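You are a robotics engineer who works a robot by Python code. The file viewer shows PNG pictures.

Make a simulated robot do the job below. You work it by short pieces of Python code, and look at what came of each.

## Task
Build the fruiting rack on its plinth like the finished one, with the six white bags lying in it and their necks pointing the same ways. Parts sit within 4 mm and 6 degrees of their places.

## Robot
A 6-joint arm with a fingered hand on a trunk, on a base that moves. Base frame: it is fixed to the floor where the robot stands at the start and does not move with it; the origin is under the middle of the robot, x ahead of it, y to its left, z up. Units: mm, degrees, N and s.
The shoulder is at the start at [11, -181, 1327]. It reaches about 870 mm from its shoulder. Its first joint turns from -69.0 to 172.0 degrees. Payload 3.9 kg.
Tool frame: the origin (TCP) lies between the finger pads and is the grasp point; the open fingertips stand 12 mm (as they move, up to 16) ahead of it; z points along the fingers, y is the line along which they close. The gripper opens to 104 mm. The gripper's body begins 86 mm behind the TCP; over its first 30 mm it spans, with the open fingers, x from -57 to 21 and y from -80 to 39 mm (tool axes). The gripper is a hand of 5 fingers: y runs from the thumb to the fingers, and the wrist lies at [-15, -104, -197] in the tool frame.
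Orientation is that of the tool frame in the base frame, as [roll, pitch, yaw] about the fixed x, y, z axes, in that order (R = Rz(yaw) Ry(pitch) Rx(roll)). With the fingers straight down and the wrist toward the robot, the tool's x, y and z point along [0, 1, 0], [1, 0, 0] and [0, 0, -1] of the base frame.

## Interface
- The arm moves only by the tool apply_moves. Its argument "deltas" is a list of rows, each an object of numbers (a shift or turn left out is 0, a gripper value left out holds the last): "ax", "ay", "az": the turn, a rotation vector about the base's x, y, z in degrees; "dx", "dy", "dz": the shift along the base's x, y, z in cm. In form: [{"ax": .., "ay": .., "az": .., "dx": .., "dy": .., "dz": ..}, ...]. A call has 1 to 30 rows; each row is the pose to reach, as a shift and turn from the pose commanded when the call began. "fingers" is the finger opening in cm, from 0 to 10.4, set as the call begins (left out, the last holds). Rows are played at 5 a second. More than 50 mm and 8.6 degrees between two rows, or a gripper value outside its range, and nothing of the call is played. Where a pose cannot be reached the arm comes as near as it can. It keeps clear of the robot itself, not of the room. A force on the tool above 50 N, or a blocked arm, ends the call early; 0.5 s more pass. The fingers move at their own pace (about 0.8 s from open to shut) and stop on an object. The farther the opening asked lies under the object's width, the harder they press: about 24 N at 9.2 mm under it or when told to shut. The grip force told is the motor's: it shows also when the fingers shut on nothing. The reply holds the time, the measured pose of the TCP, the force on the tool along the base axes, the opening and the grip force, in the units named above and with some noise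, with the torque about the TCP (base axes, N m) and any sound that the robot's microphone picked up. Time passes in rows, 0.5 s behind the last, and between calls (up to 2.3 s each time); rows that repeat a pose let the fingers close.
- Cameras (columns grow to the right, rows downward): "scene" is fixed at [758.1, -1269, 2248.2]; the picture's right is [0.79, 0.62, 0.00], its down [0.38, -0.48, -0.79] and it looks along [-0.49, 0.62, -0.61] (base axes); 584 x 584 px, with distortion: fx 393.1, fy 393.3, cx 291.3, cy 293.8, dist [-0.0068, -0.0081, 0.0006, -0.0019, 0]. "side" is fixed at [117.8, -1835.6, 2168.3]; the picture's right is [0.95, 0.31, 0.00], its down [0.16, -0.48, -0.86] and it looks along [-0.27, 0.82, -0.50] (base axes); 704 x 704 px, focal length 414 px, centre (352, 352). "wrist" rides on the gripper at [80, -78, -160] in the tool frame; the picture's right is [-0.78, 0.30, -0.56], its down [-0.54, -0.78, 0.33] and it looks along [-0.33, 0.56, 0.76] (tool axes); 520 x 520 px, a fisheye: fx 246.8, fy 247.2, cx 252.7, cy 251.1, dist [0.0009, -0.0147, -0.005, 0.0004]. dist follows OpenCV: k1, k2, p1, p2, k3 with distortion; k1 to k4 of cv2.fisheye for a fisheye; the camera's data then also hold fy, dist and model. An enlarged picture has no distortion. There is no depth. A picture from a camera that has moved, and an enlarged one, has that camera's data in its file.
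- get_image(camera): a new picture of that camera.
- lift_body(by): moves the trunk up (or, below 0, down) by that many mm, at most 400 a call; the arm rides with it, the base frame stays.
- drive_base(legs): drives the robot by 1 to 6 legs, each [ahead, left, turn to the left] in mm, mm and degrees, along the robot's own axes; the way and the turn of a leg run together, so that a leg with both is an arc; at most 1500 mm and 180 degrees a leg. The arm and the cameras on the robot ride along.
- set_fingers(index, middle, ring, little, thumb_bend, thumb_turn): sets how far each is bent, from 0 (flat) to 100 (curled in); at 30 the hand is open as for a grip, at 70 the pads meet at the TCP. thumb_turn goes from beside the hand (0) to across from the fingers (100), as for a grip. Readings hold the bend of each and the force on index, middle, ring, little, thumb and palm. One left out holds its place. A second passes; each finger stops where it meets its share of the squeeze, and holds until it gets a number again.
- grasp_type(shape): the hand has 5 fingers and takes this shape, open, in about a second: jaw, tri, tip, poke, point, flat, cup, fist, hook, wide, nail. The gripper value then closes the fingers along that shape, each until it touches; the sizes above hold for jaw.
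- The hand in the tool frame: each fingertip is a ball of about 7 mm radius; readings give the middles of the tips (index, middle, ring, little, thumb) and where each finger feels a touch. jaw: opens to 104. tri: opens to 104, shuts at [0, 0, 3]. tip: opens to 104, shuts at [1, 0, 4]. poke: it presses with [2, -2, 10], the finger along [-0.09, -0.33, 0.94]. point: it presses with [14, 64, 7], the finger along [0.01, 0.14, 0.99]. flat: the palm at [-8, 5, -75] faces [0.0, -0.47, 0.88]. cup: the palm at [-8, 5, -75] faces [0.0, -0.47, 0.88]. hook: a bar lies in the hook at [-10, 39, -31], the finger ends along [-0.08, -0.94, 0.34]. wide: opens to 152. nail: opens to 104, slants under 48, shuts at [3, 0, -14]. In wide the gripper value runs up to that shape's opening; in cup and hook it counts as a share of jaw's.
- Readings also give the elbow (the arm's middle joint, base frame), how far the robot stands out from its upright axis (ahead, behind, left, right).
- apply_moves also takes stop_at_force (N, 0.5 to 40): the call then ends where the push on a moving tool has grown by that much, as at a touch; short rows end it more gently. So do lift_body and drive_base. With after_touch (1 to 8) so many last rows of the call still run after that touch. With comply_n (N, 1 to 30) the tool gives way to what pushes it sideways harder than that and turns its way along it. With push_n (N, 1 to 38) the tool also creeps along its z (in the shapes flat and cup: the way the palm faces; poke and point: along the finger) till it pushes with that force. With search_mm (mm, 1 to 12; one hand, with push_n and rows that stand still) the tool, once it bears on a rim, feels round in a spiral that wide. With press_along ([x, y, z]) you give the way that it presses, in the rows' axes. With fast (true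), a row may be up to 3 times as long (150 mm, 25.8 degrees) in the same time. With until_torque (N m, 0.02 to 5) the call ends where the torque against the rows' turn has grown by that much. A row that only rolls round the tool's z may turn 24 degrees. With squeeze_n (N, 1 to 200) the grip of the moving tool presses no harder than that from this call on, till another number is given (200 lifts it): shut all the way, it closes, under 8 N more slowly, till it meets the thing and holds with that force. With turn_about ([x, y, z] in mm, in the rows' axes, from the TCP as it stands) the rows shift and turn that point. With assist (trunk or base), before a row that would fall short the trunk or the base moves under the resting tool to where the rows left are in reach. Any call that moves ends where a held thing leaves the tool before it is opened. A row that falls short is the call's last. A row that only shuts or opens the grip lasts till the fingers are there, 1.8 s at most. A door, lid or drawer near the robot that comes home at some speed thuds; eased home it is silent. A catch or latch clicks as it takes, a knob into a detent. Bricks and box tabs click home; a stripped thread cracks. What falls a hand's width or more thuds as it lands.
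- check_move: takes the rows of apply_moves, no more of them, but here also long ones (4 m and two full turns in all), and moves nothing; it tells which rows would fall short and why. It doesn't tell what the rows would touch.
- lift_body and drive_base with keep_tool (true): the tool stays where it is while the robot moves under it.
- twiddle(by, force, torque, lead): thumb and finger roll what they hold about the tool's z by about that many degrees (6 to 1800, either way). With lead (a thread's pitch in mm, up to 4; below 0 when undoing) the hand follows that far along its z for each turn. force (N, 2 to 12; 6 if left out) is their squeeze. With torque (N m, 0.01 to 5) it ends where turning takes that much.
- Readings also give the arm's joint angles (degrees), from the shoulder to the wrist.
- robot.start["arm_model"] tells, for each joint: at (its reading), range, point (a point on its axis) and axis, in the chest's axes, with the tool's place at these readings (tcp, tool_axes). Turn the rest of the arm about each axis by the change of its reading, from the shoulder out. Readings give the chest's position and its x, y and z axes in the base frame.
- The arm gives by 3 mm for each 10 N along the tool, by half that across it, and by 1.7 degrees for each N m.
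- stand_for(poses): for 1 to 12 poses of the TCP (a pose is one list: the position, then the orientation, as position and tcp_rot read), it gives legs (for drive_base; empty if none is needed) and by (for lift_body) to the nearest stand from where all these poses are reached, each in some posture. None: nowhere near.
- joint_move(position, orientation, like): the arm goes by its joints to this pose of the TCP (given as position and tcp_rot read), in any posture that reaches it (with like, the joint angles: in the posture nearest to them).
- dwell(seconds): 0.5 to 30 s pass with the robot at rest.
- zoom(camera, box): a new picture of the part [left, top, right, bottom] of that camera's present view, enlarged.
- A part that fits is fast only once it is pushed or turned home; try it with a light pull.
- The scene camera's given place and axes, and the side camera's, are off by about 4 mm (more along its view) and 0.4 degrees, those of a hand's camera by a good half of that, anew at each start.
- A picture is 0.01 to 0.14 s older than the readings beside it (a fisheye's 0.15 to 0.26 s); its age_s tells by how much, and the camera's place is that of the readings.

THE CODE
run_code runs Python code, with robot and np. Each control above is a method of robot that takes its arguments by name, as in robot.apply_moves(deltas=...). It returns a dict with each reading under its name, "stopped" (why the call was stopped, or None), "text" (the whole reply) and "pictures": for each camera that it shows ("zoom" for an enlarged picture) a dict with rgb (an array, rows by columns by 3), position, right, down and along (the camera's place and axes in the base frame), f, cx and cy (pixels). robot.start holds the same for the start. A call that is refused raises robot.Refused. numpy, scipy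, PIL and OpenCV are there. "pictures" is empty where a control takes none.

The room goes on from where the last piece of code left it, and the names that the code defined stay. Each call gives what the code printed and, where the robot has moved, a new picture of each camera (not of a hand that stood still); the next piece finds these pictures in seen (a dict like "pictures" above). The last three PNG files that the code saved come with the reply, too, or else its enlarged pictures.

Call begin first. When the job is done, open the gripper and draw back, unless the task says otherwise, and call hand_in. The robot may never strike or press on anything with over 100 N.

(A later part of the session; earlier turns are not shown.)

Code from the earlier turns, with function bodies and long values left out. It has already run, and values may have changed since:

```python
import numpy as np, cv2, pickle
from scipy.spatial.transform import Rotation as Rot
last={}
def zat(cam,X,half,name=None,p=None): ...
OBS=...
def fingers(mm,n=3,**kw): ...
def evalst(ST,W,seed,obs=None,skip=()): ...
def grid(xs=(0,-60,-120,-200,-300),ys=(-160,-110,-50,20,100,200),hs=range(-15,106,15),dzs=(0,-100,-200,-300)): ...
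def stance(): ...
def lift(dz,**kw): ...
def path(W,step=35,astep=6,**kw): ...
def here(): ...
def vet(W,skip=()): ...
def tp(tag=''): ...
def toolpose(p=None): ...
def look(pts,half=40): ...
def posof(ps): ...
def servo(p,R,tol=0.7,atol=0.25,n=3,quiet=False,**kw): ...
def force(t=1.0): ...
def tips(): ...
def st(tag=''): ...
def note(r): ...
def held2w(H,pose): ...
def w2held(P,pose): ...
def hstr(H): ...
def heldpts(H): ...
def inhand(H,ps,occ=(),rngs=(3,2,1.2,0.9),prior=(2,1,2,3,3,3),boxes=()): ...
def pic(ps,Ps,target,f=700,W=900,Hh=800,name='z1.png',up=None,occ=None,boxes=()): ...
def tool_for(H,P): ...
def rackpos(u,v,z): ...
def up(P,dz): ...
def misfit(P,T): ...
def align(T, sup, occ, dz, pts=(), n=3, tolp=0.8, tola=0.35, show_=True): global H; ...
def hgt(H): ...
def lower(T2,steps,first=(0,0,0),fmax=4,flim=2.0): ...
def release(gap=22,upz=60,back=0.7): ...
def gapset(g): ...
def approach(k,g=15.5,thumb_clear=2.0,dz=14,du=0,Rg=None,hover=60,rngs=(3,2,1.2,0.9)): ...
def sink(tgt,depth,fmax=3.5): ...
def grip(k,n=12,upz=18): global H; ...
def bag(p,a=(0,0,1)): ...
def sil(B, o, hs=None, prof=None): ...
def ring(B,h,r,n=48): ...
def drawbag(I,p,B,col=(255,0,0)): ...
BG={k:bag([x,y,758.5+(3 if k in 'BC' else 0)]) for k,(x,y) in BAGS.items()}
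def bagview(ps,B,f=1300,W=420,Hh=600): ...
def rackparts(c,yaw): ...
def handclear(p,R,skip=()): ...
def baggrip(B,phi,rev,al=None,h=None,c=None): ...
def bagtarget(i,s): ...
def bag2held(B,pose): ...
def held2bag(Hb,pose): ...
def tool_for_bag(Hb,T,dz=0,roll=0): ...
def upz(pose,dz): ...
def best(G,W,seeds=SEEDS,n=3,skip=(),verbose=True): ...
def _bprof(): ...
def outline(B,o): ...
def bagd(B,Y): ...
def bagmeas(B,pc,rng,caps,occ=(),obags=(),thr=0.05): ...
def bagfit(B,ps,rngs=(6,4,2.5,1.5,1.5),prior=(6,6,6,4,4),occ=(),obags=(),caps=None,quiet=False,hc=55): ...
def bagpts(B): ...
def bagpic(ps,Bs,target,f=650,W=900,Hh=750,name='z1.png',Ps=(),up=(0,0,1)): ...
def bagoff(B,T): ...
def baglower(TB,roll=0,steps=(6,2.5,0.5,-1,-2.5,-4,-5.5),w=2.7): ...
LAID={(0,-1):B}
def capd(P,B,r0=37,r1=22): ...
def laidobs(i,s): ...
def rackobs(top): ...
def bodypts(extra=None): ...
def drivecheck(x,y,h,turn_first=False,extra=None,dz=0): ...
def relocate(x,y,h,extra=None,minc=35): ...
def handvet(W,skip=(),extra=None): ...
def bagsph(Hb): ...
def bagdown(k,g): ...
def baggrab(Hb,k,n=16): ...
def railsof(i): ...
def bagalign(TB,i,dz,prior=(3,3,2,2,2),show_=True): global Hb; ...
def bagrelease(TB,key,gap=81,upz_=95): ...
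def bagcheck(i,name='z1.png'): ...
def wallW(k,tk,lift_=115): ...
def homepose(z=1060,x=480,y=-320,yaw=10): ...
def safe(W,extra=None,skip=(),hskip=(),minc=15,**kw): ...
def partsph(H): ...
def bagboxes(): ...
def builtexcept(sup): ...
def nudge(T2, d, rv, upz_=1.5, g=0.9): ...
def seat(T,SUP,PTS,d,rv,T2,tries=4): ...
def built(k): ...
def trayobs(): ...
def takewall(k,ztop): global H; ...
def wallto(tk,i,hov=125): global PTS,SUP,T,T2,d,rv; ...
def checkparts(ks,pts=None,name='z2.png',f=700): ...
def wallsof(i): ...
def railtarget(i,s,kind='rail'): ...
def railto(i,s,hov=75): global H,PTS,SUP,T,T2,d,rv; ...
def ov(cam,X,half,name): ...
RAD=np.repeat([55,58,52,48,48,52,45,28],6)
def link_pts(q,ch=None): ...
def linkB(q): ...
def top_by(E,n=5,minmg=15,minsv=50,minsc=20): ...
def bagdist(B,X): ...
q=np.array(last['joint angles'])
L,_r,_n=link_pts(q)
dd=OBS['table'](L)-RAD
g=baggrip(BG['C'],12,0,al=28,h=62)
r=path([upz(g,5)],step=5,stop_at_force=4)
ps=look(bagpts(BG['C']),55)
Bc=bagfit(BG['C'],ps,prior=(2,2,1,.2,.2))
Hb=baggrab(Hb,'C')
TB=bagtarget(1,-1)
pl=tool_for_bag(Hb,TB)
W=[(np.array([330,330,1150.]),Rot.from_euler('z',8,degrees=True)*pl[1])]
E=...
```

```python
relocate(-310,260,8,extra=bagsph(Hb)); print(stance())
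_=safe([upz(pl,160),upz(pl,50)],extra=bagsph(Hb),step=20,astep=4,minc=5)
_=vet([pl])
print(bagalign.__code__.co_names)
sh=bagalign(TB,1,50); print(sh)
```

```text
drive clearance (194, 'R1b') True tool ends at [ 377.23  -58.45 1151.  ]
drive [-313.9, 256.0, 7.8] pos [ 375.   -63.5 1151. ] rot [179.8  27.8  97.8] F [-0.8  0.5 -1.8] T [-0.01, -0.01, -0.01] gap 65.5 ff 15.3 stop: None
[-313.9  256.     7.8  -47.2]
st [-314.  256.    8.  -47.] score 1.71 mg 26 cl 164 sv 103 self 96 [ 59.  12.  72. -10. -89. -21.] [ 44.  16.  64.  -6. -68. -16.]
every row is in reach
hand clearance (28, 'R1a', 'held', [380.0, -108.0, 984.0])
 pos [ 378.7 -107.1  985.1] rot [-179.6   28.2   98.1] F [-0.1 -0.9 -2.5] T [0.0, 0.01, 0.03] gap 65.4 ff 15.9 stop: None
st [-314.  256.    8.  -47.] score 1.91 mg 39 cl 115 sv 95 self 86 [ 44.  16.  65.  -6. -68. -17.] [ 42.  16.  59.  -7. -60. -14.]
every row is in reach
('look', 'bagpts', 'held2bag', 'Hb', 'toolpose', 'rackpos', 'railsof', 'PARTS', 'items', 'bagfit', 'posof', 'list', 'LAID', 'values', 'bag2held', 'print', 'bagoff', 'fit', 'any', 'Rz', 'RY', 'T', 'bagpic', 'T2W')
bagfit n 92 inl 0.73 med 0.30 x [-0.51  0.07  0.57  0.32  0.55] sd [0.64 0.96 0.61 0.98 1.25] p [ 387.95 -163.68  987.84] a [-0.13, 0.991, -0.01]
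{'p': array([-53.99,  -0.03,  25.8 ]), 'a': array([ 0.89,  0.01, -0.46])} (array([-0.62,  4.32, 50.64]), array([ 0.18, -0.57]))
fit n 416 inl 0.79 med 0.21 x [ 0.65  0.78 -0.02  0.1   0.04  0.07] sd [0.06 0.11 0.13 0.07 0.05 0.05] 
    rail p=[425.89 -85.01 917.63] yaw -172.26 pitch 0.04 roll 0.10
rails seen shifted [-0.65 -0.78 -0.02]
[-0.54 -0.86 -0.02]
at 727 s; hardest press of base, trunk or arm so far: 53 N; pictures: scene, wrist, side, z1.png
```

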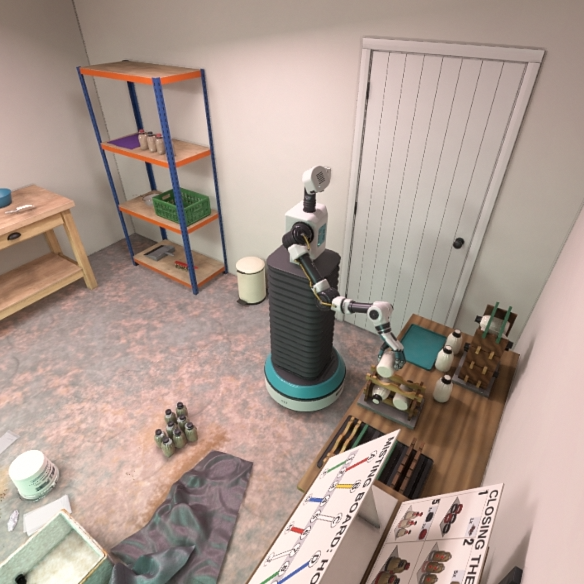

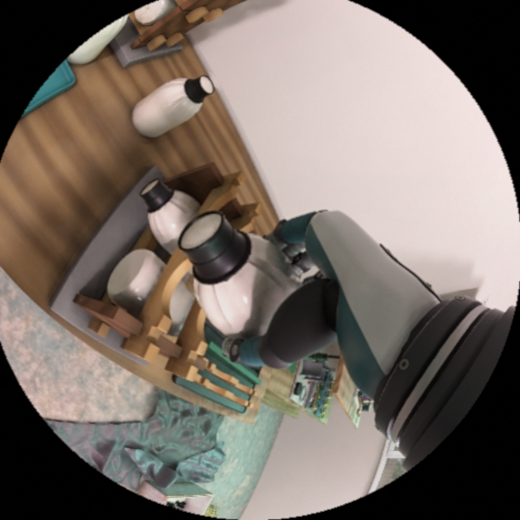

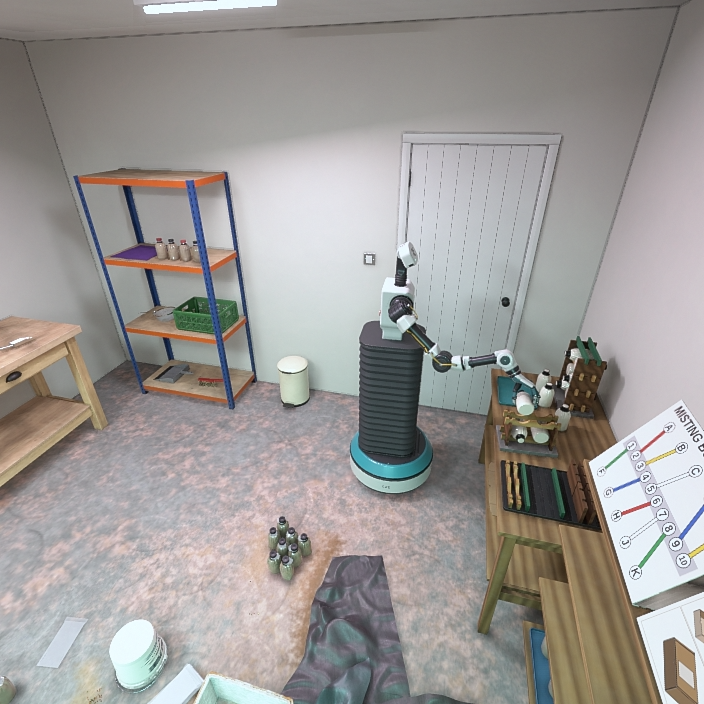

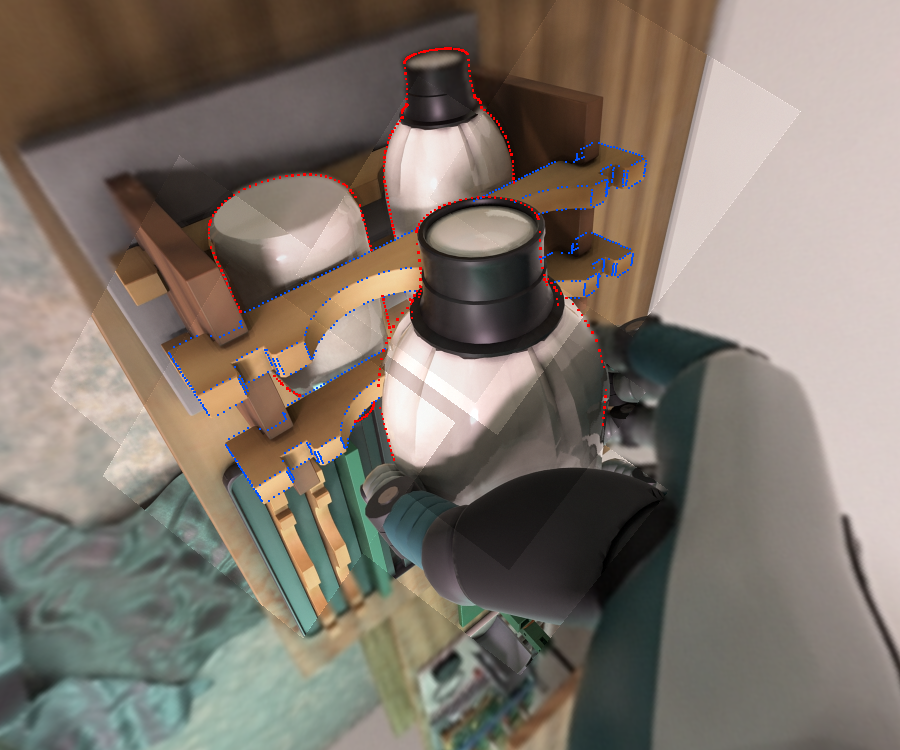

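```python
st()
TB2=dict(TB,p=TB['p']+[sh[0],sh[1],0])
pl=tool_for_bag(Hb,TB2); print(pl[0])
_=path([upz(pl,16)],step=8,astep=2,stop_at_force=4)
servo(*upz(pl,14),n=2,stop_at_force=4)
sh=bagalign(TB,1,14); print(sh); st()
```

```text
p [ 379.78 -104.46  985.09] F [-0.02  0.01 -2.55] T [-0.02, -0.02, 0.0] ff [8.1, 5.6, 1.9, 0.0, 15.2, 0.0] gap 65.4 tips [[7.0, 39.1, 4.5], [-10.8, 39.8, 3.3], [0.3, -40.0, 2.8]] 
[ 380.4  -109.5   934.55]
 pos [ 382.3 -111.   950.6] rot [180.   27.8  97.8] F [ 0.3 -0.1 -2.1] T [-0.01, 0.05, 0.02] gap 65.4 ff 16.3 stop: None
servo 2 at [ 379.7  -109.11  948.17] err [ 0.71 -0.39  0.38] [-0.5   0.06 -0.2 ] F [-0.2, -0.1, -1.8]
bagfit n 102 inl 0.73 med 0.31 x [-0.82 -1.68  0.59  0.85  0.37] sd [0.69 1.09 0.59 0.98 1.24] p [ 386.52 -167.94  951.8 ] a [-0.122, 0.993, 0.002]
{'p': array([-54.4 ,  -1.66,  23.71]), 'a': array([ 0.89,  0.02, -0.46])} (array([-2.2 ,  0.29, 15.21]), array([0.65, 0.13]))
fit n 362 inl 0.81 med 0.19 x [ 0.93  1.8   0.36  0.06 -0.01  0.02] sd [0.06 0.12 0.11 0.07 0.05 0.05] 
    rail p=[425.78 -86.06 918.03] yaw -172.31 pitch -0.01 roll 0.06
rails seen shifted [-0.93 -1.8   0.36]
[-0.68 -1.91  0.36]
 p [ 379.66 -109.09  948.12] F [-0.42 -0.13 -2.45] T [0.01, 0.0, 0.0] ff [8.2, 5.5, 2.0, 0.0, 15.2, 0.0] gap 65.4 tips [[7.0, 39.1, 4.5], [-10.8, 39.8, 3.3], [0.3, -40.0, 2.8]]
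at 731 s; hardest press of base, trunk or arm so far: 53 N; pictures: scene, wrist, side, z1.png
```

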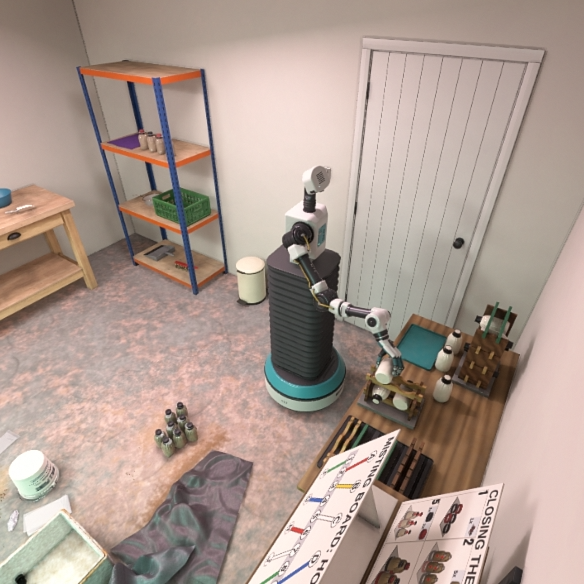

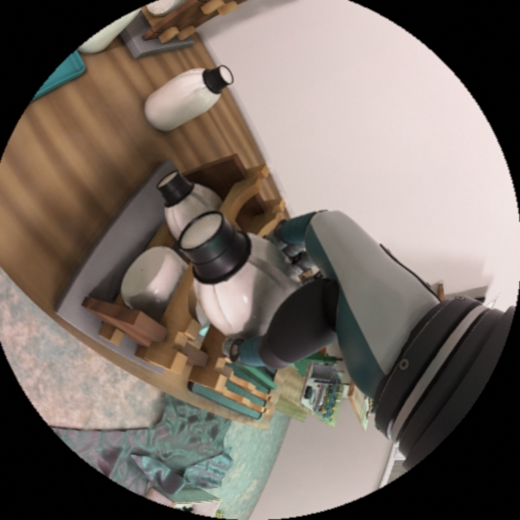

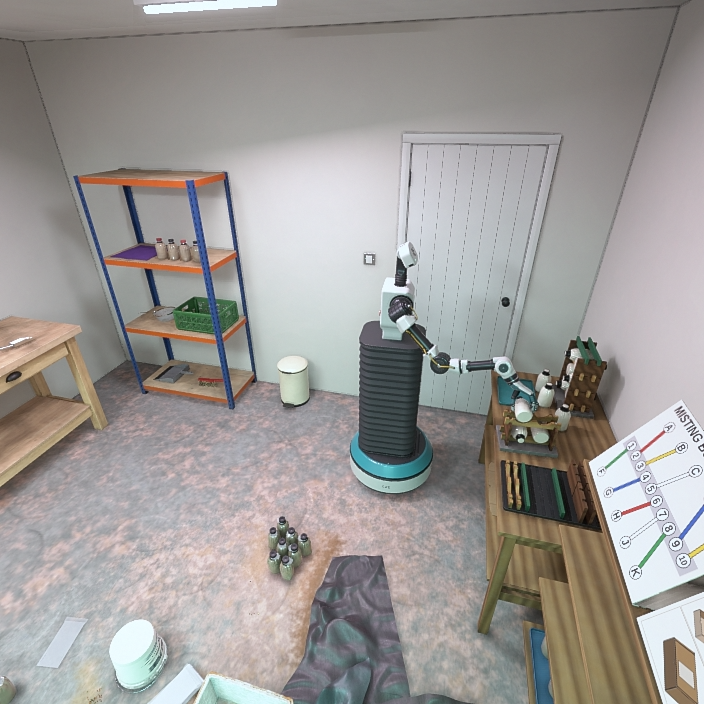

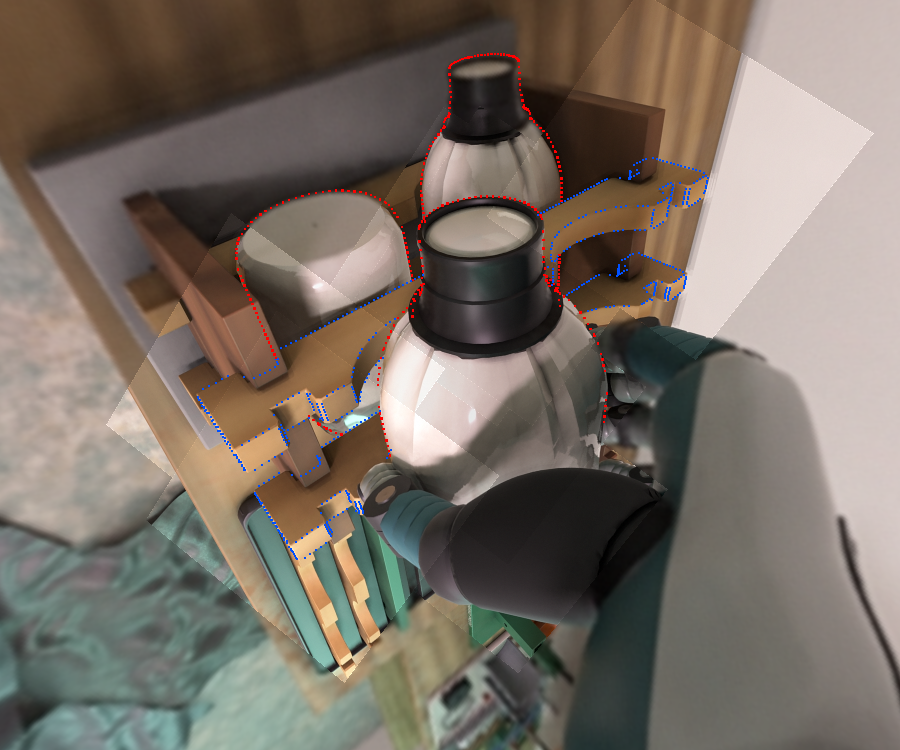

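```python
a_=np.array([0.885,0.01,-0.465]); a_/=np.linalg.norm(a_)
Hb=dict(p=np.array([-54.1,-0.5,24.9]),a=a_)
TB2=dict(TB,p=TB['p']+[sh[0],sh[1],0])
baglower(TB2,steps=(8,5,3,1.5,0,-1.5,-3))
sh=bagalign(TB,1,0); st()
```

```text
off [-0.08  1.02  7.05] [-0.03  0.62] F [ 0.2  -0.03 -2.77] T [0.04, -0.02, 0.01] 
off [0.11 0.23 5.25] [0.01 0.6 ] F [ 0.    0.01 -2.37] T [0.02, 0.01, -0.01] 
off [ 1.14 -0.3   2.96] [-0.01  0.61] F [-0.18  0.08 -2.84] T [0.01, 0.05, 0.01] 
off [-0.15 -0.46  1.19] [-0.06  0.6 ] F [ 0.24  0.04 -2.52] T [0.02, 0.0, 0.01] 
off [-0.1  -0.16  1.05] [-0.01  0.59] F [ 0.6   0.55 -1.06] T [0.0, 0.05, -0.02] 
off [ 1.01 -0.24 -0.28] [-0.05  0.48] F [0.43 0.11 2.26] T [-0.04, 0.04, -0.04] 
bagfit n 107 inl 0.67 med 0.32 x [-0.49 -1.34  0.23  0.05  0.95] sd [0.72 1.06 0.6  0.96 1.27] p [ 389.14 -169.83  938.25] a [-0.133, 0.991, -0.008]
{'p': array([-54.93,  -1.03,  22.79]), 'a': array([ 0.89,  0.01, -0.45])} (array([-0.43, -1.93,  1.14]), array([-0.  , -0.47]))
fit n 342 inl 0.79 med 0.21 x [-0.01  2.64  0.08  0.09  0.05  0.11] sd [0.06 0.12 0.11 0.07 0.05 0.05] 
    rail p=[426.77 -86.77 917.73] yaw -172.22 pitch 0.05 roll 0.09
rails seen shifted [ 0.01 -2.64  0.08]
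 p [ 381.62 -111.02  933.37] F [0.34 0.42 2.8 ] T [-0.06, 0.03, 0.0] ff [8.0, 5.9, 2.7, 0.0, 14.5, 0.0] gap 65.1 tips [[7.0, 39.1, 4.5], [-10.8, 39.8, 3.3], [0.3, -40.0, 2.8]]
at 742 s; hardest press of base, trunk or arm so far: 53 N; pictures: scene, wrist, side, z1.png
```

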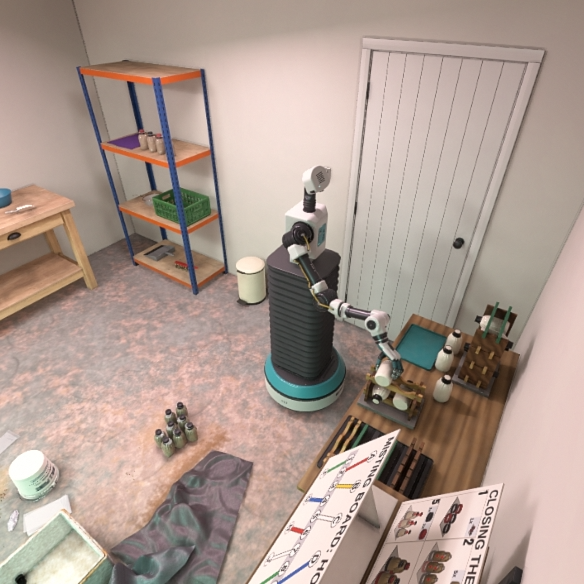

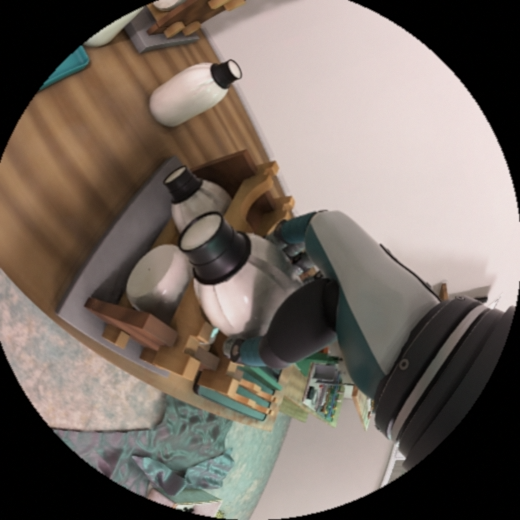

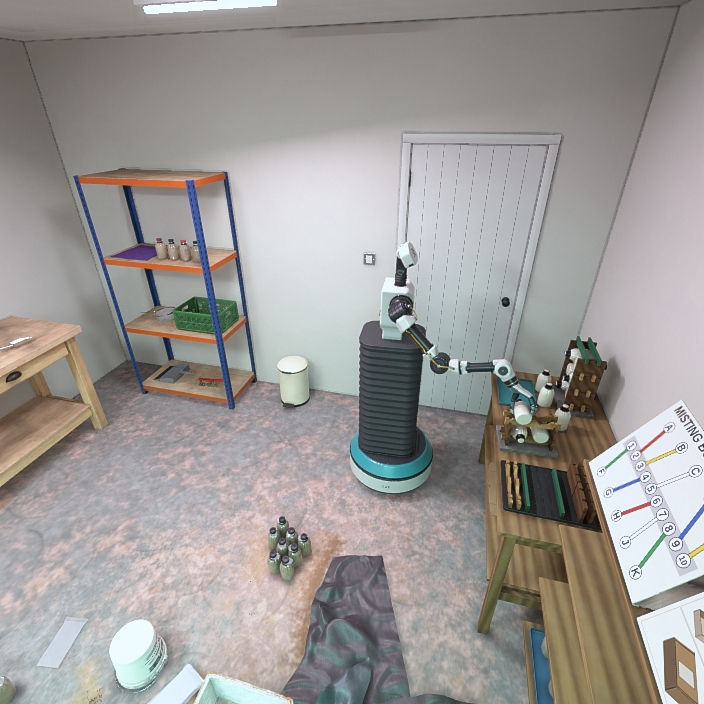

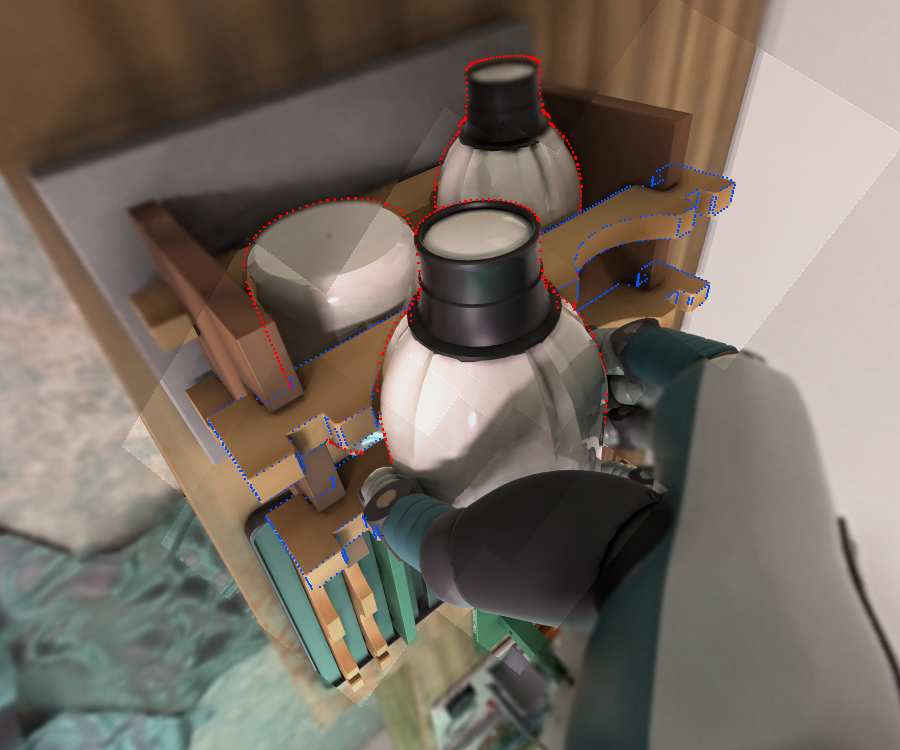

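```python
bagrelease(TB,(1,-1),gap=81)
print(LAID.keys(), list(OBS.keys()))
```

```text
p [ 381.53 -110.5   933.74] F [ 0.21  0.02 -0.3 ] T [0.0, 0.03, -0.01] ff [0.0, 0.1, 0.0, 0.1, 0.0, 0.0] gap 81.7 tips [[6.6, 48.2, 3.6], [-11.4, 47.2, 4.5], [-0.7, -49.2, 3.6]] 
gap 81.7 ff 0.2 [0.0, 0.1, 0.0, 0.1, 0.0, 0.0] tips [[6.6, 48.2, 3.6], [-11.4, 47.2, 4.5], [-26.4, 48.3, 0.3], [-43.0, 49.7, -15.2], [-0.7, -49.2, 3.6]] bend [38.0, 39.0, 39.0, 40.0, 39.0, 99.0]
 p [ 379.6  -111.61  944.27] F [ 0.14  0.11 -0.13] T [-0.02, 0.04, 0.0] ff [0.1, 0.1, 0.1, 0.1, 0.0, 0.1] gap 81.7 tips [[6.6, 48.2, 3.6], [-11.4, 47.2, 4.5], [-0.7, -49.2, 3.6]] 
fit n 435 inl 0.80 med 0.19 x [0.47 1.7  0.46 0.08 0.07 0.07] sd [0.06 0.1  0.14 0.07 0.06 0.04] 
    rail p=[426.19 -85.9  918.12] yaw -172.26 pitch 0.07 roll 0.08
bagfit n 195 inl 0.86 med 0.29 x [-0.21 -0.11  0.8   0.32  0.2 ] sd [0.21 0.45 0.3  0.25 0.5 ] p [ 388.44 -168.88  938.96] a [-0.128, 0.992, -0.003]
(1, -1) off its place [-0.24  0.8   0.13] [ 0.32 -0.2 ]
dict_keys([(0, -1), (0, 1), (1, -1)]) ['table', 'model', 'wall', 'shelf', 'bagD', 'bagE', 'bagF', 'tray', 'rack', 'teal', 'laid0-1', 'laid0+1', 'W0b', 'W0a', 'tw_w0a', 'tw_w0b', 'tw_w1a', 'tw_w1b', 'R1a', 'R1b', 'laid1-1']
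at 753 s; hardest press of base, trunk or arm so far: 53 N; pictures: scene, wrist, side, z1.png
```

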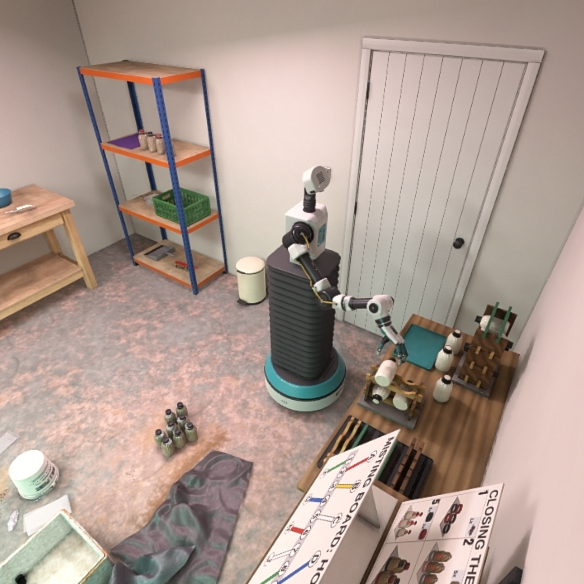

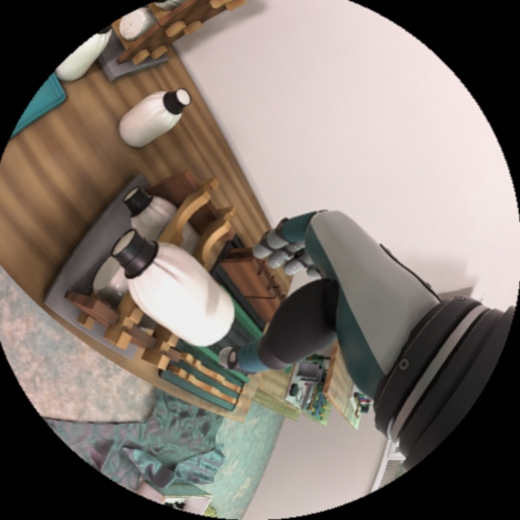

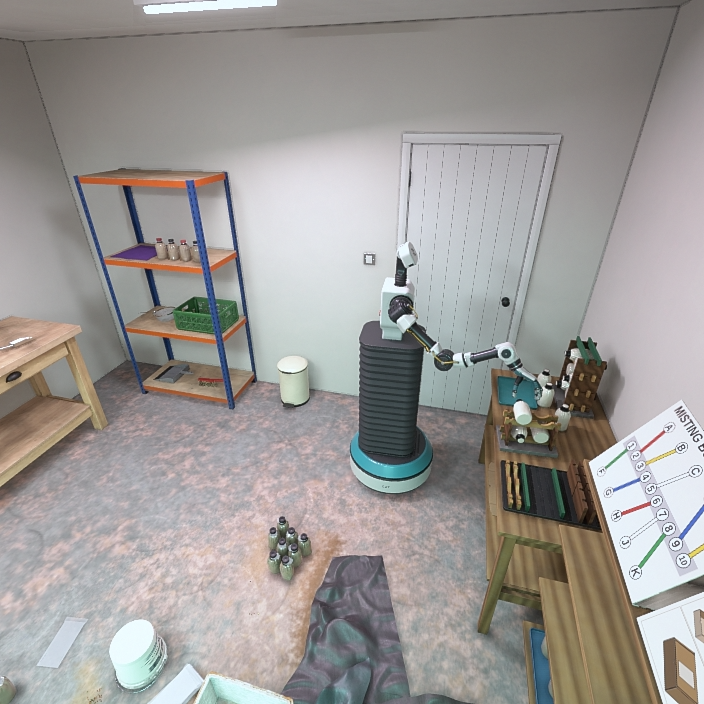

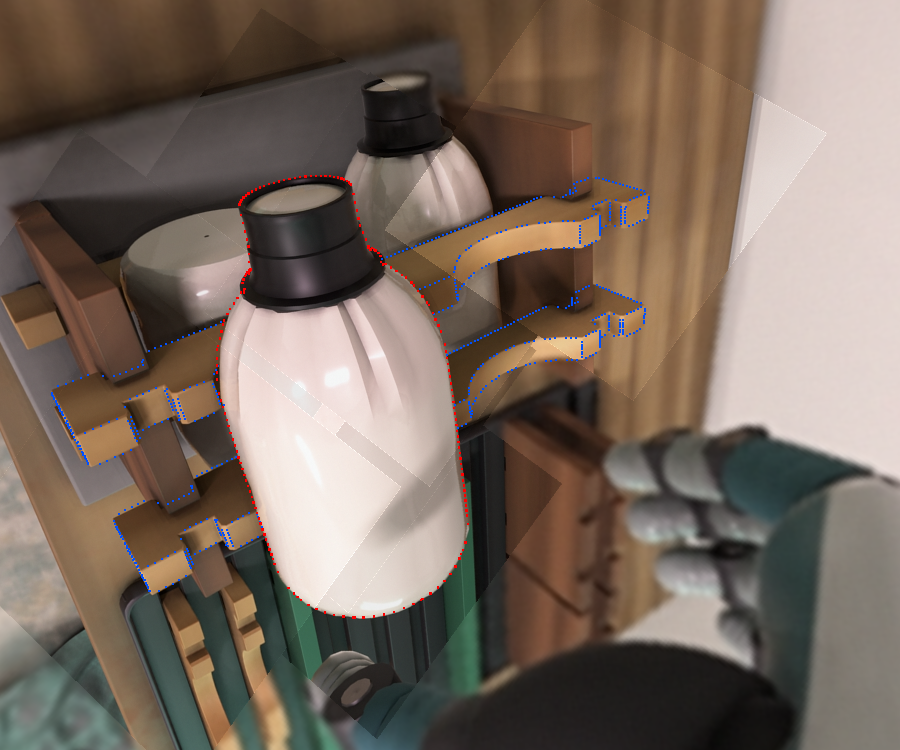

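```python
SR=[10,25,0,90,70,-70,-90]; SNn=[40,15,0,90,-10,-50,100]
G=grid(xs=(-40,-120,-200,-280,-360,-440),ys=(-150,-50,50,150,250,350,450,550),hs=range(-30,91,15),dzs=(0,-70,-140,-210,-280,-345))
print(len(G))
def bestrow(E,minmg=15,minsv=50,minsc=20):
    ok=(E['mg']>minmg)&(E['sv']>minsv)&(E['sc']>minsc)
    idx=np.where(ok)[0]
    if not len(idx): return 'none'
    i=idx[np.argmax(np.minimum(E['cl'][idx],90)+0.3*np.minimum(E['mg'][idx],30))]
    return '%s mg %.0f cl %.0f sv %.0f self %.0f %s'%(E['st'][i],E['mg'][i],E['cl'][i],E['sv'][i],E['sc'][i],np.delete(E['Q'][i,-1],2).round(0))
for k,rev,al,phis in (('F',1,25,(-70,-55,-40,-20,0)),('E',1,25,(-20,0,25,45)),('D',1,25,(-20,0,20)),('F',0,28,(-50,-30,-10)),('E',0,28,(-20,0,20)),('D',0,28,(-20,0,20))):
    for phi in phis:
        g_=baggrip(BG[k],phi,rev,al=al,h=None if rev else 62)
        hc=min(handclear(g_[0]+[0,0,dz],g_[1],skip=('bag'+k,'table','teal'))[0] for dz in (0,40,80,120))
        E=evalst(G,[upz(g_,170),g_],SR if rev else SNn,skip=('bag'+k,))
        print(k,rev,phi,hc,bestrow(E))
```

```text
2376
F 1 -70 (19, 'bagE', 4) [-120.  350.   45.    0.] mg 37 cl -1 sv 55 self 99 [  4.  33.  39. -59. -41.  50.]
F 1 -55 (38, 'model', 9) [-200.  250.   45.  -70.] mg 42 cl 11 sv 50 self 103 [ 13.  34.  44. -56. -32.  32.]
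F 1 -40 (29, 'rack', 0) [-280.  -50.   45. -210.] mg 38 cl 11 sv 51 self 117 [ 52.  16.  40. -50. -35.  -5.]
F 1 -20 (4, 'laid1-1', 5) [-200.   50.   45. -140.] mg 45 cl -5 sv 54 self 80 [ 14.  29.  74. -18. -23. -24.]
F 1 0 (-29, 'laid1-1', 5) [-200.  -50.   30. -280.] mg 33 cl -31 sv 122 self 82 [ 44.  10.  91.  22. -52. -84.]
E 1 -20 (17, 'model', 15) [-360.  -50.   75. -210.] mg 41 cl -1 sv 51 self 152 [ 37.  43.  43. -24. -26.  -6.]
E 1 0 (26, 'bagD', 12) [-200.  -50.   60. -140.] mg 43 cl 10 sv 57 self 42 [ 21.  20.  72. -15. -24. -37.]
E 1 25 (35, 'bagD', 15) [-200.  150.   45. -140.] mg 39 cl 11 sv 53 self 136 [  10.   44.   86.   88.  -31. -122.]
E 1 45 (26, 'laid0+1', 5) [-120.  350.   15. -210.] mg 29 cl 11 sv 88 self 133 [  36.   36.   79.  100.  -84. -143.]
D 1 -20 (36, 'model', 7) [-280.  350.   45. -140.] mg 49 cl -1 sv 51 self 70 [ 19.  26.  69. -18. -22. -27.]
D 1 0 (33, 'bagE', 0) [-280.  450.   15. -140.] mg 35 cl -1 sv 53 self 87 [  46.   12.   51.   62.  -39. -132.]
D 1 20 (27, 'bagE', 1) [-200.  -50.   60. -140.] mg 39 cl -1 sv 51 self 85 [ 42.  16.  52.  36. -22. -99.]
F 0 -50 (-35, 'bagE', 5) [-200.  450.   30. -345.] mg 15 cl -47 sv 57 self 175 [ 70.  36.  39. -47. -96. 157.]
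F 0 -30 (-24, 'bagE', 5) [-120.  350.   15. -210.] mg 15 cl -42 sv 99 self 70 [ 44.   6.  57. -62. -84. 157.]
F 0 -10 (15, 'rack', 20) [-120.  550.   15. -210.] mg 26 cl 11 sv 91 self 124 [ 26.  36.  69. -28. -56. 146.]
E 0 -20 (26, 'model', 0) [-280.  550.   15. -280.] mg 24 cl 11 sv 83 self 133 [ 61.  12.  48. -56. -72. 148.]
E 0 0 (32, 'bagD', 1) [-360.  550.   15. -345.] mg 40 cl 17 sv 77 self 165 [ 72.  17.  47. -41. -55. 127.]
E 0 20 (38, 'bagD', 0) [-360.  550.    0. -345.] mg 26 cl 43 sv 57 self 166 [ 81.   4.  37. -26. -36. 102.]
D 0 -20 (39, 'bagE', 7) [-280.  550.   15. -280.] mg 17 cl 22 sv 73 self 131 [ 65.  -2.  41. -68. -79. 155.]
D 0 0 (28, 'bagE', 8) [-440.  550.   45. -345.] mg 33 cl 26 sv 53 self 175 [ 65.  44.  42. -31. -61. 139.]
D 0 20 (20, 'bagE', 20) [-440.  550.   30. -345.] mg 40 cl 30 sv 65 self 174 [ 72.  29.  44. -24. -44. 116.]
at 753 s; hardest press of base, trunk or arm so far: 53 N; pictures: none, as the robot has not moved
```

```python
def detail(ST,W,seed,skip=()):
    global RAD
    R0=RAD.copy(); out=[]
    for j,nm in enumerate(['upper','elbow','f0','f1','f2','br','wr','cam']):
        RAD=np.full(48,-900); RAD[6*j:6*j+6]=R0[6*j:6*j+6]
        bestv=(1e9,None)
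        for o in OBS:
            if o in skip: continue
            E=evalst(np.array([ST],float),W,seed,obs={o:OBS[o]},skip=skip)
            if E['cl'][0]<bestv[0]: bestv=(round(E['cl'][0]),o)
        out.append((nm,)+bestv)
    RAD=R0
    return out
def evalnocam(G,W,seed,skip=()):
    global RAD
    R0=RAD.copy(); RAD=R0.copy(); RAD[42:]=-40
    try: return evalst(G,W,seed,skip=skip)
    finally: RAD=R0
for k,rev,al,phis in (('F',1,29,(-65,-55,-45,-35)),('E',1,29,(0,12,25,37)),('D',1,29,(-20,0,20))):
    for phi in phis:
        g_=baggrip(BG[k],phi,rev,al=al,h=48)
        hc=min(handclear(g_[0]+[0,0,dz],g_[1],skip=('bag'+k,'table','teal'))[0] for dz in (0,40,80,120))
        ht=[x for x in handclear(g_[0],g_[1]) if x[1] in('table','teal')]
        E=evalnocam(G,[upz(g_,170),g_],SR,skip=('bag'+k,))
        print(k,rev,phi,hc,ht,bestrow(E))
```

```text
F 1 -65 (31, 'model', 10) [(16, 'teal', 6), (28, 'table', 6)] [-120.  150.   45.    0.] mg 37 cl 33 sv 60 self 24 [ 18.  18.  39. -66. -48.  39.]
F 1 -55 (39, 'model', 9) [(26, 'teal', 6), (28, 'table', 6)] [-120.  450.   15. -280.] mg 30 cl 57 sv 64 self 175 [-36. 117.  96. -10. -41.  74.]
F 1 -45 (32, 'rack', 0) [(28, 'table', 6), (48, 'teal', 6)] [ -40.  550.  -15. -140.] mg 32 cl 71 sv 77 self 52 [ 39.   9.  63.  33. -33. -99.]
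F 1 -35 (29, 'rack', 0) [(28, 'table', 6), (76, 'teal', 6)] [-200.  -50.   45. -140.] mg 36 cl 43 sv 63 self 45 [ 33.  13.  55. -45. -36.  -7.]
E 1 0 (26, 'bagD', 12) [(24, 'teal', 6), (28, 'table', 6)] [-280.  450.   30. -140.] mg 40 cl 78 sv 51 self 151 [  28.   47.   57.   96.  -40. -132.]
E 1 12 (29, 'bagD', 16) [(28, 'table', 6), (36, 'teal', 8)] [-40. 450.   0. -70.] mg 31 cl 74 sv 91 self 25 [  15.   19.   81.   79.  -62. -141.]
E 1 25 (35, 'bagD', 15) [(28, 'table', 6), (30, 'teal', 8)] [-200.  350.   30. -140.] mg 31 cl 50 sv 64 self 147 [  21.   47.   70.  105.  -55. -141.]
E 1 37 (32, 'model', 0) [(26, 'teal', 7), (28, 'table', 6)] [-280.   50.   30. -345.] mg 27 cl 29 sv 78 self 166 [  73.   18.   67.   64.  -77. -117.]
D 1 -20 (37, 'model', 15) [(16, 'teal', 6), (28, 'table', 6)] [-280.  550.   15. -140.] mg 37 cl 76 sv 67 self 75 [ 40.  14.  58.  36. -31. -98.]
D 1 0 (33, 'bagE', 0) [(16, 'teal', 6), (28, 'table', 6)] [-280.  450.   15. -140.] mg 35 cl 70 sv 56 self 92 [  48.   12.   50.   58.  -42. -126.]
D 1 20 (27, 'bagE', 1) [(16, 'teal', 6), (28, 'table', 6)] [-200.  250.   30.  -70.] mg 34 cl 27 sv 54 self 34 [  34.   12.   53.   68.  -42. -138.]
at 753 s; hardest press of base, trunk or arm so far: 53 N; pictures: none, as the robot has not moved
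```

```python
G2=grid(xs=(-60,-120,-180,-240,-300),ys=range(-100,560,60),hs=range(-20,61,10),dzs=(-60,-120,-180,-240,-300))
for phi in (-50,-43):
    g_=baggrip(BG['F'],phi,1,al=28,h=48)
    print(phi,[handclear(g_[0]+[0,0,dz],g_[1],skip=('bagF',))[:3] for dz in (0,80)])
    E=evalnocam(G2,[upz(g_,190),g_],SR,skip=('bagF',)); top_by(E,6,minmg=22,minsv=62,minsc=35)
g=baggrip(BG['F'],-45,1,al=28,h=48)
TB=bagtarget(1,1); Hb=bag2held(BG['F'],g); pl=tool_for_bag(Hb,TB); print(pl[0],pl[1].as_euler('xyz',degrees=True),handclear(*pl)[:5])
E=evalst(G2,[upz(pl,200),pl],[20,25,0,90,20,-70,0]); top_by(E,6,minmg=22,minsv=62,minsc=35)
```

```text
-50 [[(25, 'table', 6), (34, 'teal', 6), (35, 'rack', 0)], [(38, 'model', 9), (54, 'W0b', 0), (67, 'bagE', 23)]]
   [-180.  320.   10. -180.] mg 30 cl 53 sv 65 self 53 [ 40.   7.  62. -24. -32. -40.]
   [-120.  440.   10. -180.] mg 46 cl 51 sv 90 self 66 [ 26.  23.  79.  -3. -34. -45.]
   [-240.  320.   10. -240.] mg 30 cl 51 sv 70 self 109 [ 55.   7.  55. -20. -35. -45.]
   [-180.  380.   10. -180.] mg 37 cl 51 sv 69 self 70 [ 39.  14.  62. -13. -30. -45.]
   [-240.  440.   20. -240.] mg 56 cl 50 sv 86 self 141 [ 43.  35.  62.   5. -34. -47.]
   [-240.  260.   10. -240.] mg 24 cl 51 sv 64 self 104 [ 56.   1.  52. -30. -35. -38.]
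-43 [[(25, 'table', 6), (32, 'rack', 0), (39, 'model', 9)], [(39, 'model', 9), (51, 'W0b', 0), (70, 'bagE', 23)]]
   [ -60.  440.   10. -120.] mg 38 cl 64 sv 71 self 61 [ 11.  26.  82.   5. -24. -50.]
   [-240.  380.   20. -180.] mg 50 cl 64 sv 64 self 117 [ 41.  27.  53.   6. -24. -55.]
   [-180.  320.   10. -180.] mg 32 cl 64 sv 78 self 51 [ 38.   9.  67.  -8. -32. -55.]
   [-300.  320.   20. -240.] mg 43 cl 64 sv 67 self 144 [ 59.  21.  45.  -1. -28. -56.]
   [-120.  440.   10. -180.] mg 46 cl 64 sv 92 self 80 [ 24.  27.  82.  11. -33. -56.]
   [-240.  440.   20. -240.] mg 57 cl 64 sv 78 self 146 [ 41.  38.  65.  20. -33. -59.]
[ 477.5  -103.51  940.2 ] [-180.    -28.     97.67] [(-9, 'laid1-1', 0), (-1, 'R1a', 15), (17, 'W0b', 15), (18, 'R1b', 7), (57, 'laid0+1', 15)]
   [-240. -100.   40.  -60.] mg 31 cl 55 sv 67 self 139 [ 16.  45.  89.  45. -60.  41.]
   [-300.  -40.   40.  -60.] mg 33 cl 55 sv 64 self 152 [ 26.  48.  69.  55. -58.  24.]
   [-300. -100.   40.  -60.] mg 30 cl 55 sv 78 self 139 [ 32.  39.  69.  45. -61.  27.]
   [-180.  140.   20.  -60.] mg 30 cl 55 sv 65 self 149 [ 20.  48.  83.  66. -64.  14.]
   [-300. -100.   30.  -60.] mg 29 cl 55 sv 72 self 119 [ 47.  24.  55.  35. -62.  16.]
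   [-240.   20.   30.  -60.] mg 29 cl 55 sv 73 self 142 [ 23.  44.  80.  55. -62.  24.]
at 753 s; hardest press of base, trunk or arm so far: 53 N; pictures: none, as the robot has not moved
```

```python
Bf=bagfit(BG['F'],look(bagpts(BG['F'])),prior=(6,6,1,.2,.2))
_=safe([upz(here(),90)])
fingers(104,5)
relocate(-200,370,14); print(stance())
Bf2=bagfit(BG['F'],look(bagpts(BG['F'])),prior=(6,6,1,.2,.2))
g=baggrip(BG['F'],-45,1,al=27,h=48,c=4.5)
_=vet([(g[0]+[-60,0,400],g[1])])
print(handvet([(g[0]+[-60,0,400],g[1])]))
```

```text
bagfit n 180 inl 0.81 med 0.31 x [-2.2   0.81  0.23 -0.01 -0.15] sd [0.65 0.15 0.59 0.18 0.13] p [597.7   61.04 758.73] a [0.0, 0.003, 1.0]
st [-314.  256.    8.  -48.] score 2.08 mg 31 cl 160 sv 105 self 107 [ 47.  18.  67.  -3. -74. -18.] [ 56.  18.  69.  -4. -84. -22.]
every row is in reach
hand clearance (58, 'laid1-1', 7, [380.0, -110.0, 1027.0])
 pos [ 379.7 -112.1 1117.6] rot [179.7  27.2  98.3] F [ 0.  -0.8 -0.4] T [-0.02, 0.01, -0.02] gap 81.7 ff 0.1 stop: None
drive clearance (75, 'model') True tool ends at [ 529.66   79.3  1117.4 ]
drive [-199.4, 372.2, 14.2] pos [ 529.6   82.6 1114.7] rot [180.   27.3 104.5] F [ 0.1 -0.3 -0.8] T [-0.05, 0.01, -0.01] gap 103.5 ff 0.0 stop: None
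[-199.4  372.2   14.2  -47. ]
bagfit n 153 inl 0.85 med 0.30 x [-1.76 -0.43  0.06 -0.08 -0.03] sd [0.38 0.29 0.75 0.15 0.15] p [597.18  62.41 758.56] a [0.001, 0.0, 1.0]
st [-199.  372.   14.  -47.] score 2.05 mg 31 cl 193 sv 106 self 118 [ 56.  19.  70.  -3. -84. -22.] [ 45.  25.  93.   6. -71. -58.]
every row is in reach
hand clearance (75, 'model', 9, [528.0, 80.0, 1116.0])
75
at 758 s; hardest press of base, trunk or arm so far: 53 N; pictures: scene, wrist, side, 1900_zoom.png, 1901_zoom.png, 1902_zoom.png
```

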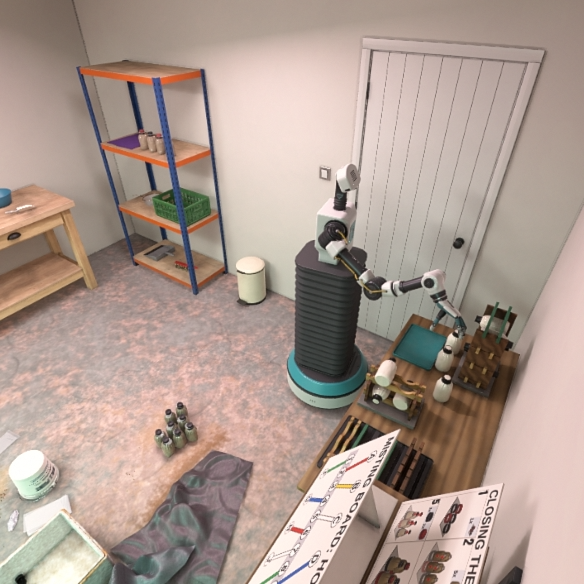

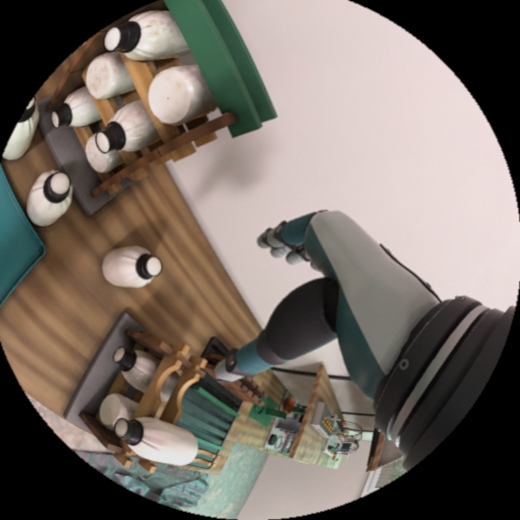

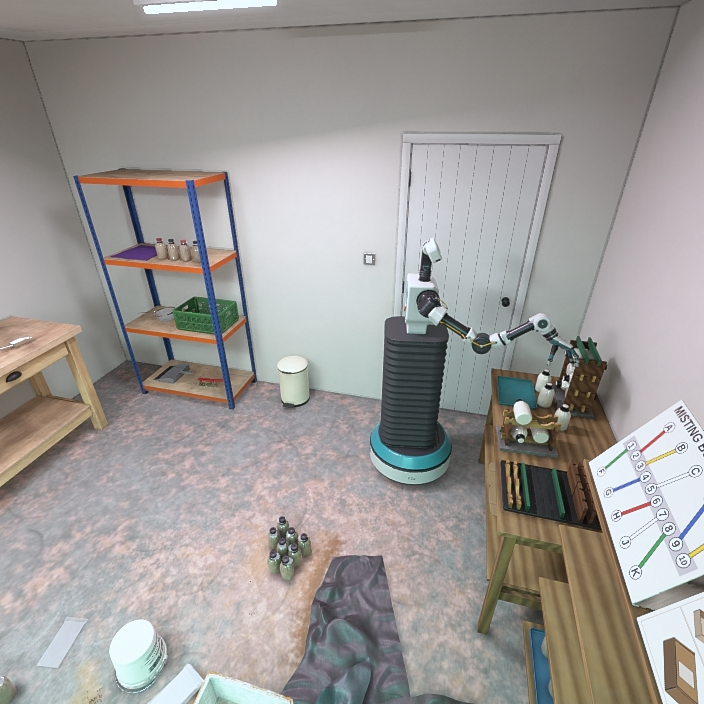

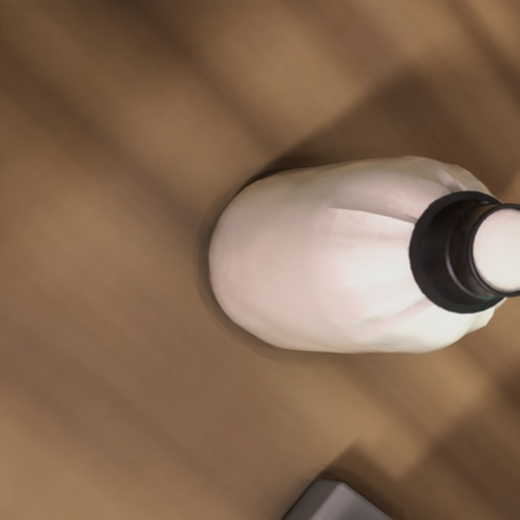

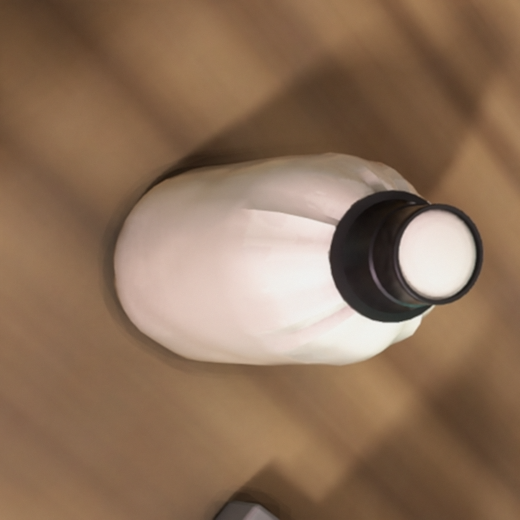

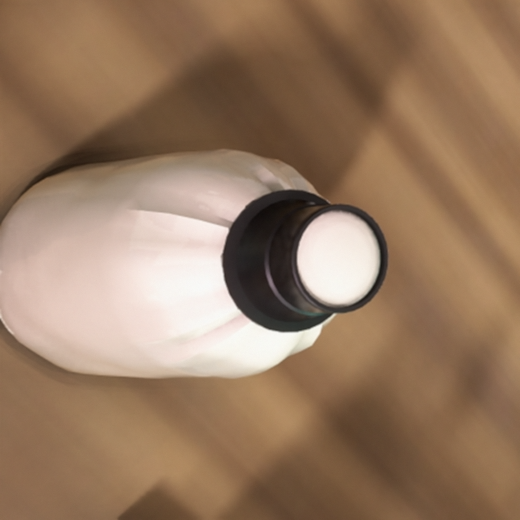

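```python
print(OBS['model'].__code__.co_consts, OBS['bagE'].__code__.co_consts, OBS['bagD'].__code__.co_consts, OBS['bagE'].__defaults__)
BG['F']=dict(p=np.array([597.0,62.0,758.5]),a=np.array([0,0,1.]))
for k in 'DE':
    bagfit(BG[k],look(bagpts(BG[k])),prior=(6,6,1,.2,.2))
g=baggrip(BG['F'],-45,1,al=27,h=48,c=4.5)
_=safe([(g[0]+[-60,0,400],g[1])])
lift(-190); print(stance(),here()[0])
W=[upz(g,190),upz(g,80),g]
_=vet(W,skip=('bagF',)); handvet(W,skip=('bagF',))
print(detail(stance(),[here()]+W,last['joint angles'],skip=('bagF',)))
```

```text
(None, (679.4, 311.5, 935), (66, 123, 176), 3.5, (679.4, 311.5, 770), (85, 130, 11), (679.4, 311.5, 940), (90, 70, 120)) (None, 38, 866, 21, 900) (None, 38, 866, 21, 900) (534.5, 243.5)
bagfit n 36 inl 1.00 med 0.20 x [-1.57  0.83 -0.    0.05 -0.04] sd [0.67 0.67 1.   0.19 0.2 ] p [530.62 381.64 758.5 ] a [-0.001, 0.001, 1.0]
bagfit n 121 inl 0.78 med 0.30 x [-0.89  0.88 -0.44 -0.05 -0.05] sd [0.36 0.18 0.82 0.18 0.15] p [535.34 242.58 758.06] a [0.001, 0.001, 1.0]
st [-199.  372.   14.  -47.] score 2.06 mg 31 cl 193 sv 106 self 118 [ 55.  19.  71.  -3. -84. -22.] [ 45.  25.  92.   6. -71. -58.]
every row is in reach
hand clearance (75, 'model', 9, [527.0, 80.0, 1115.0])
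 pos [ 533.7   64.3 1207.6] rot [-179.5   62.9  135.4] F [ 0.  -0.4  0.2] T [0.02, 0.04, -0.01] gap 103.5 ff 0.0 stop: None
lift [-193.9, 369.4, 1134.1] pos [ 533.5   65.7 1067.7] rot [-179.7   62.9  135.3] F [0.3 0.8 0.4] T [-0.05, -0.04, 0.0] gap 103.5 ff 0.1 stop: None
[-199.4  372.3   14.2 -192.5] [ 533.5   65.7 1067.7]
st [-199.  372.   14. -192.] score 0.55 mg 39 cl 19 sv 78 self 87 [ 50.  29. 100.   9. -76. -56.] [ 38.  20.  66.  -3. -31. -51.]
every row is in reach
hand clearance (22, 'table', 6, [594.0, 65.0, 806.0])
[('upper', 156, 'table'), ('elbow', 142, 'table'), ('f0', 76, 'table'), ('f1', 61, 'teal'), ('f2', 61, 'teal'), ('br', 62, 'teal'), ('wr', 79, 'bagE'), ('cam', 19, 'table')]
at 764 s; hardest press of base, trunk or arm so far: 53 N; pictures: scene, wrist, side, 1912_zoom.png, 1913_zoom.png, 1914_zoom.png
```

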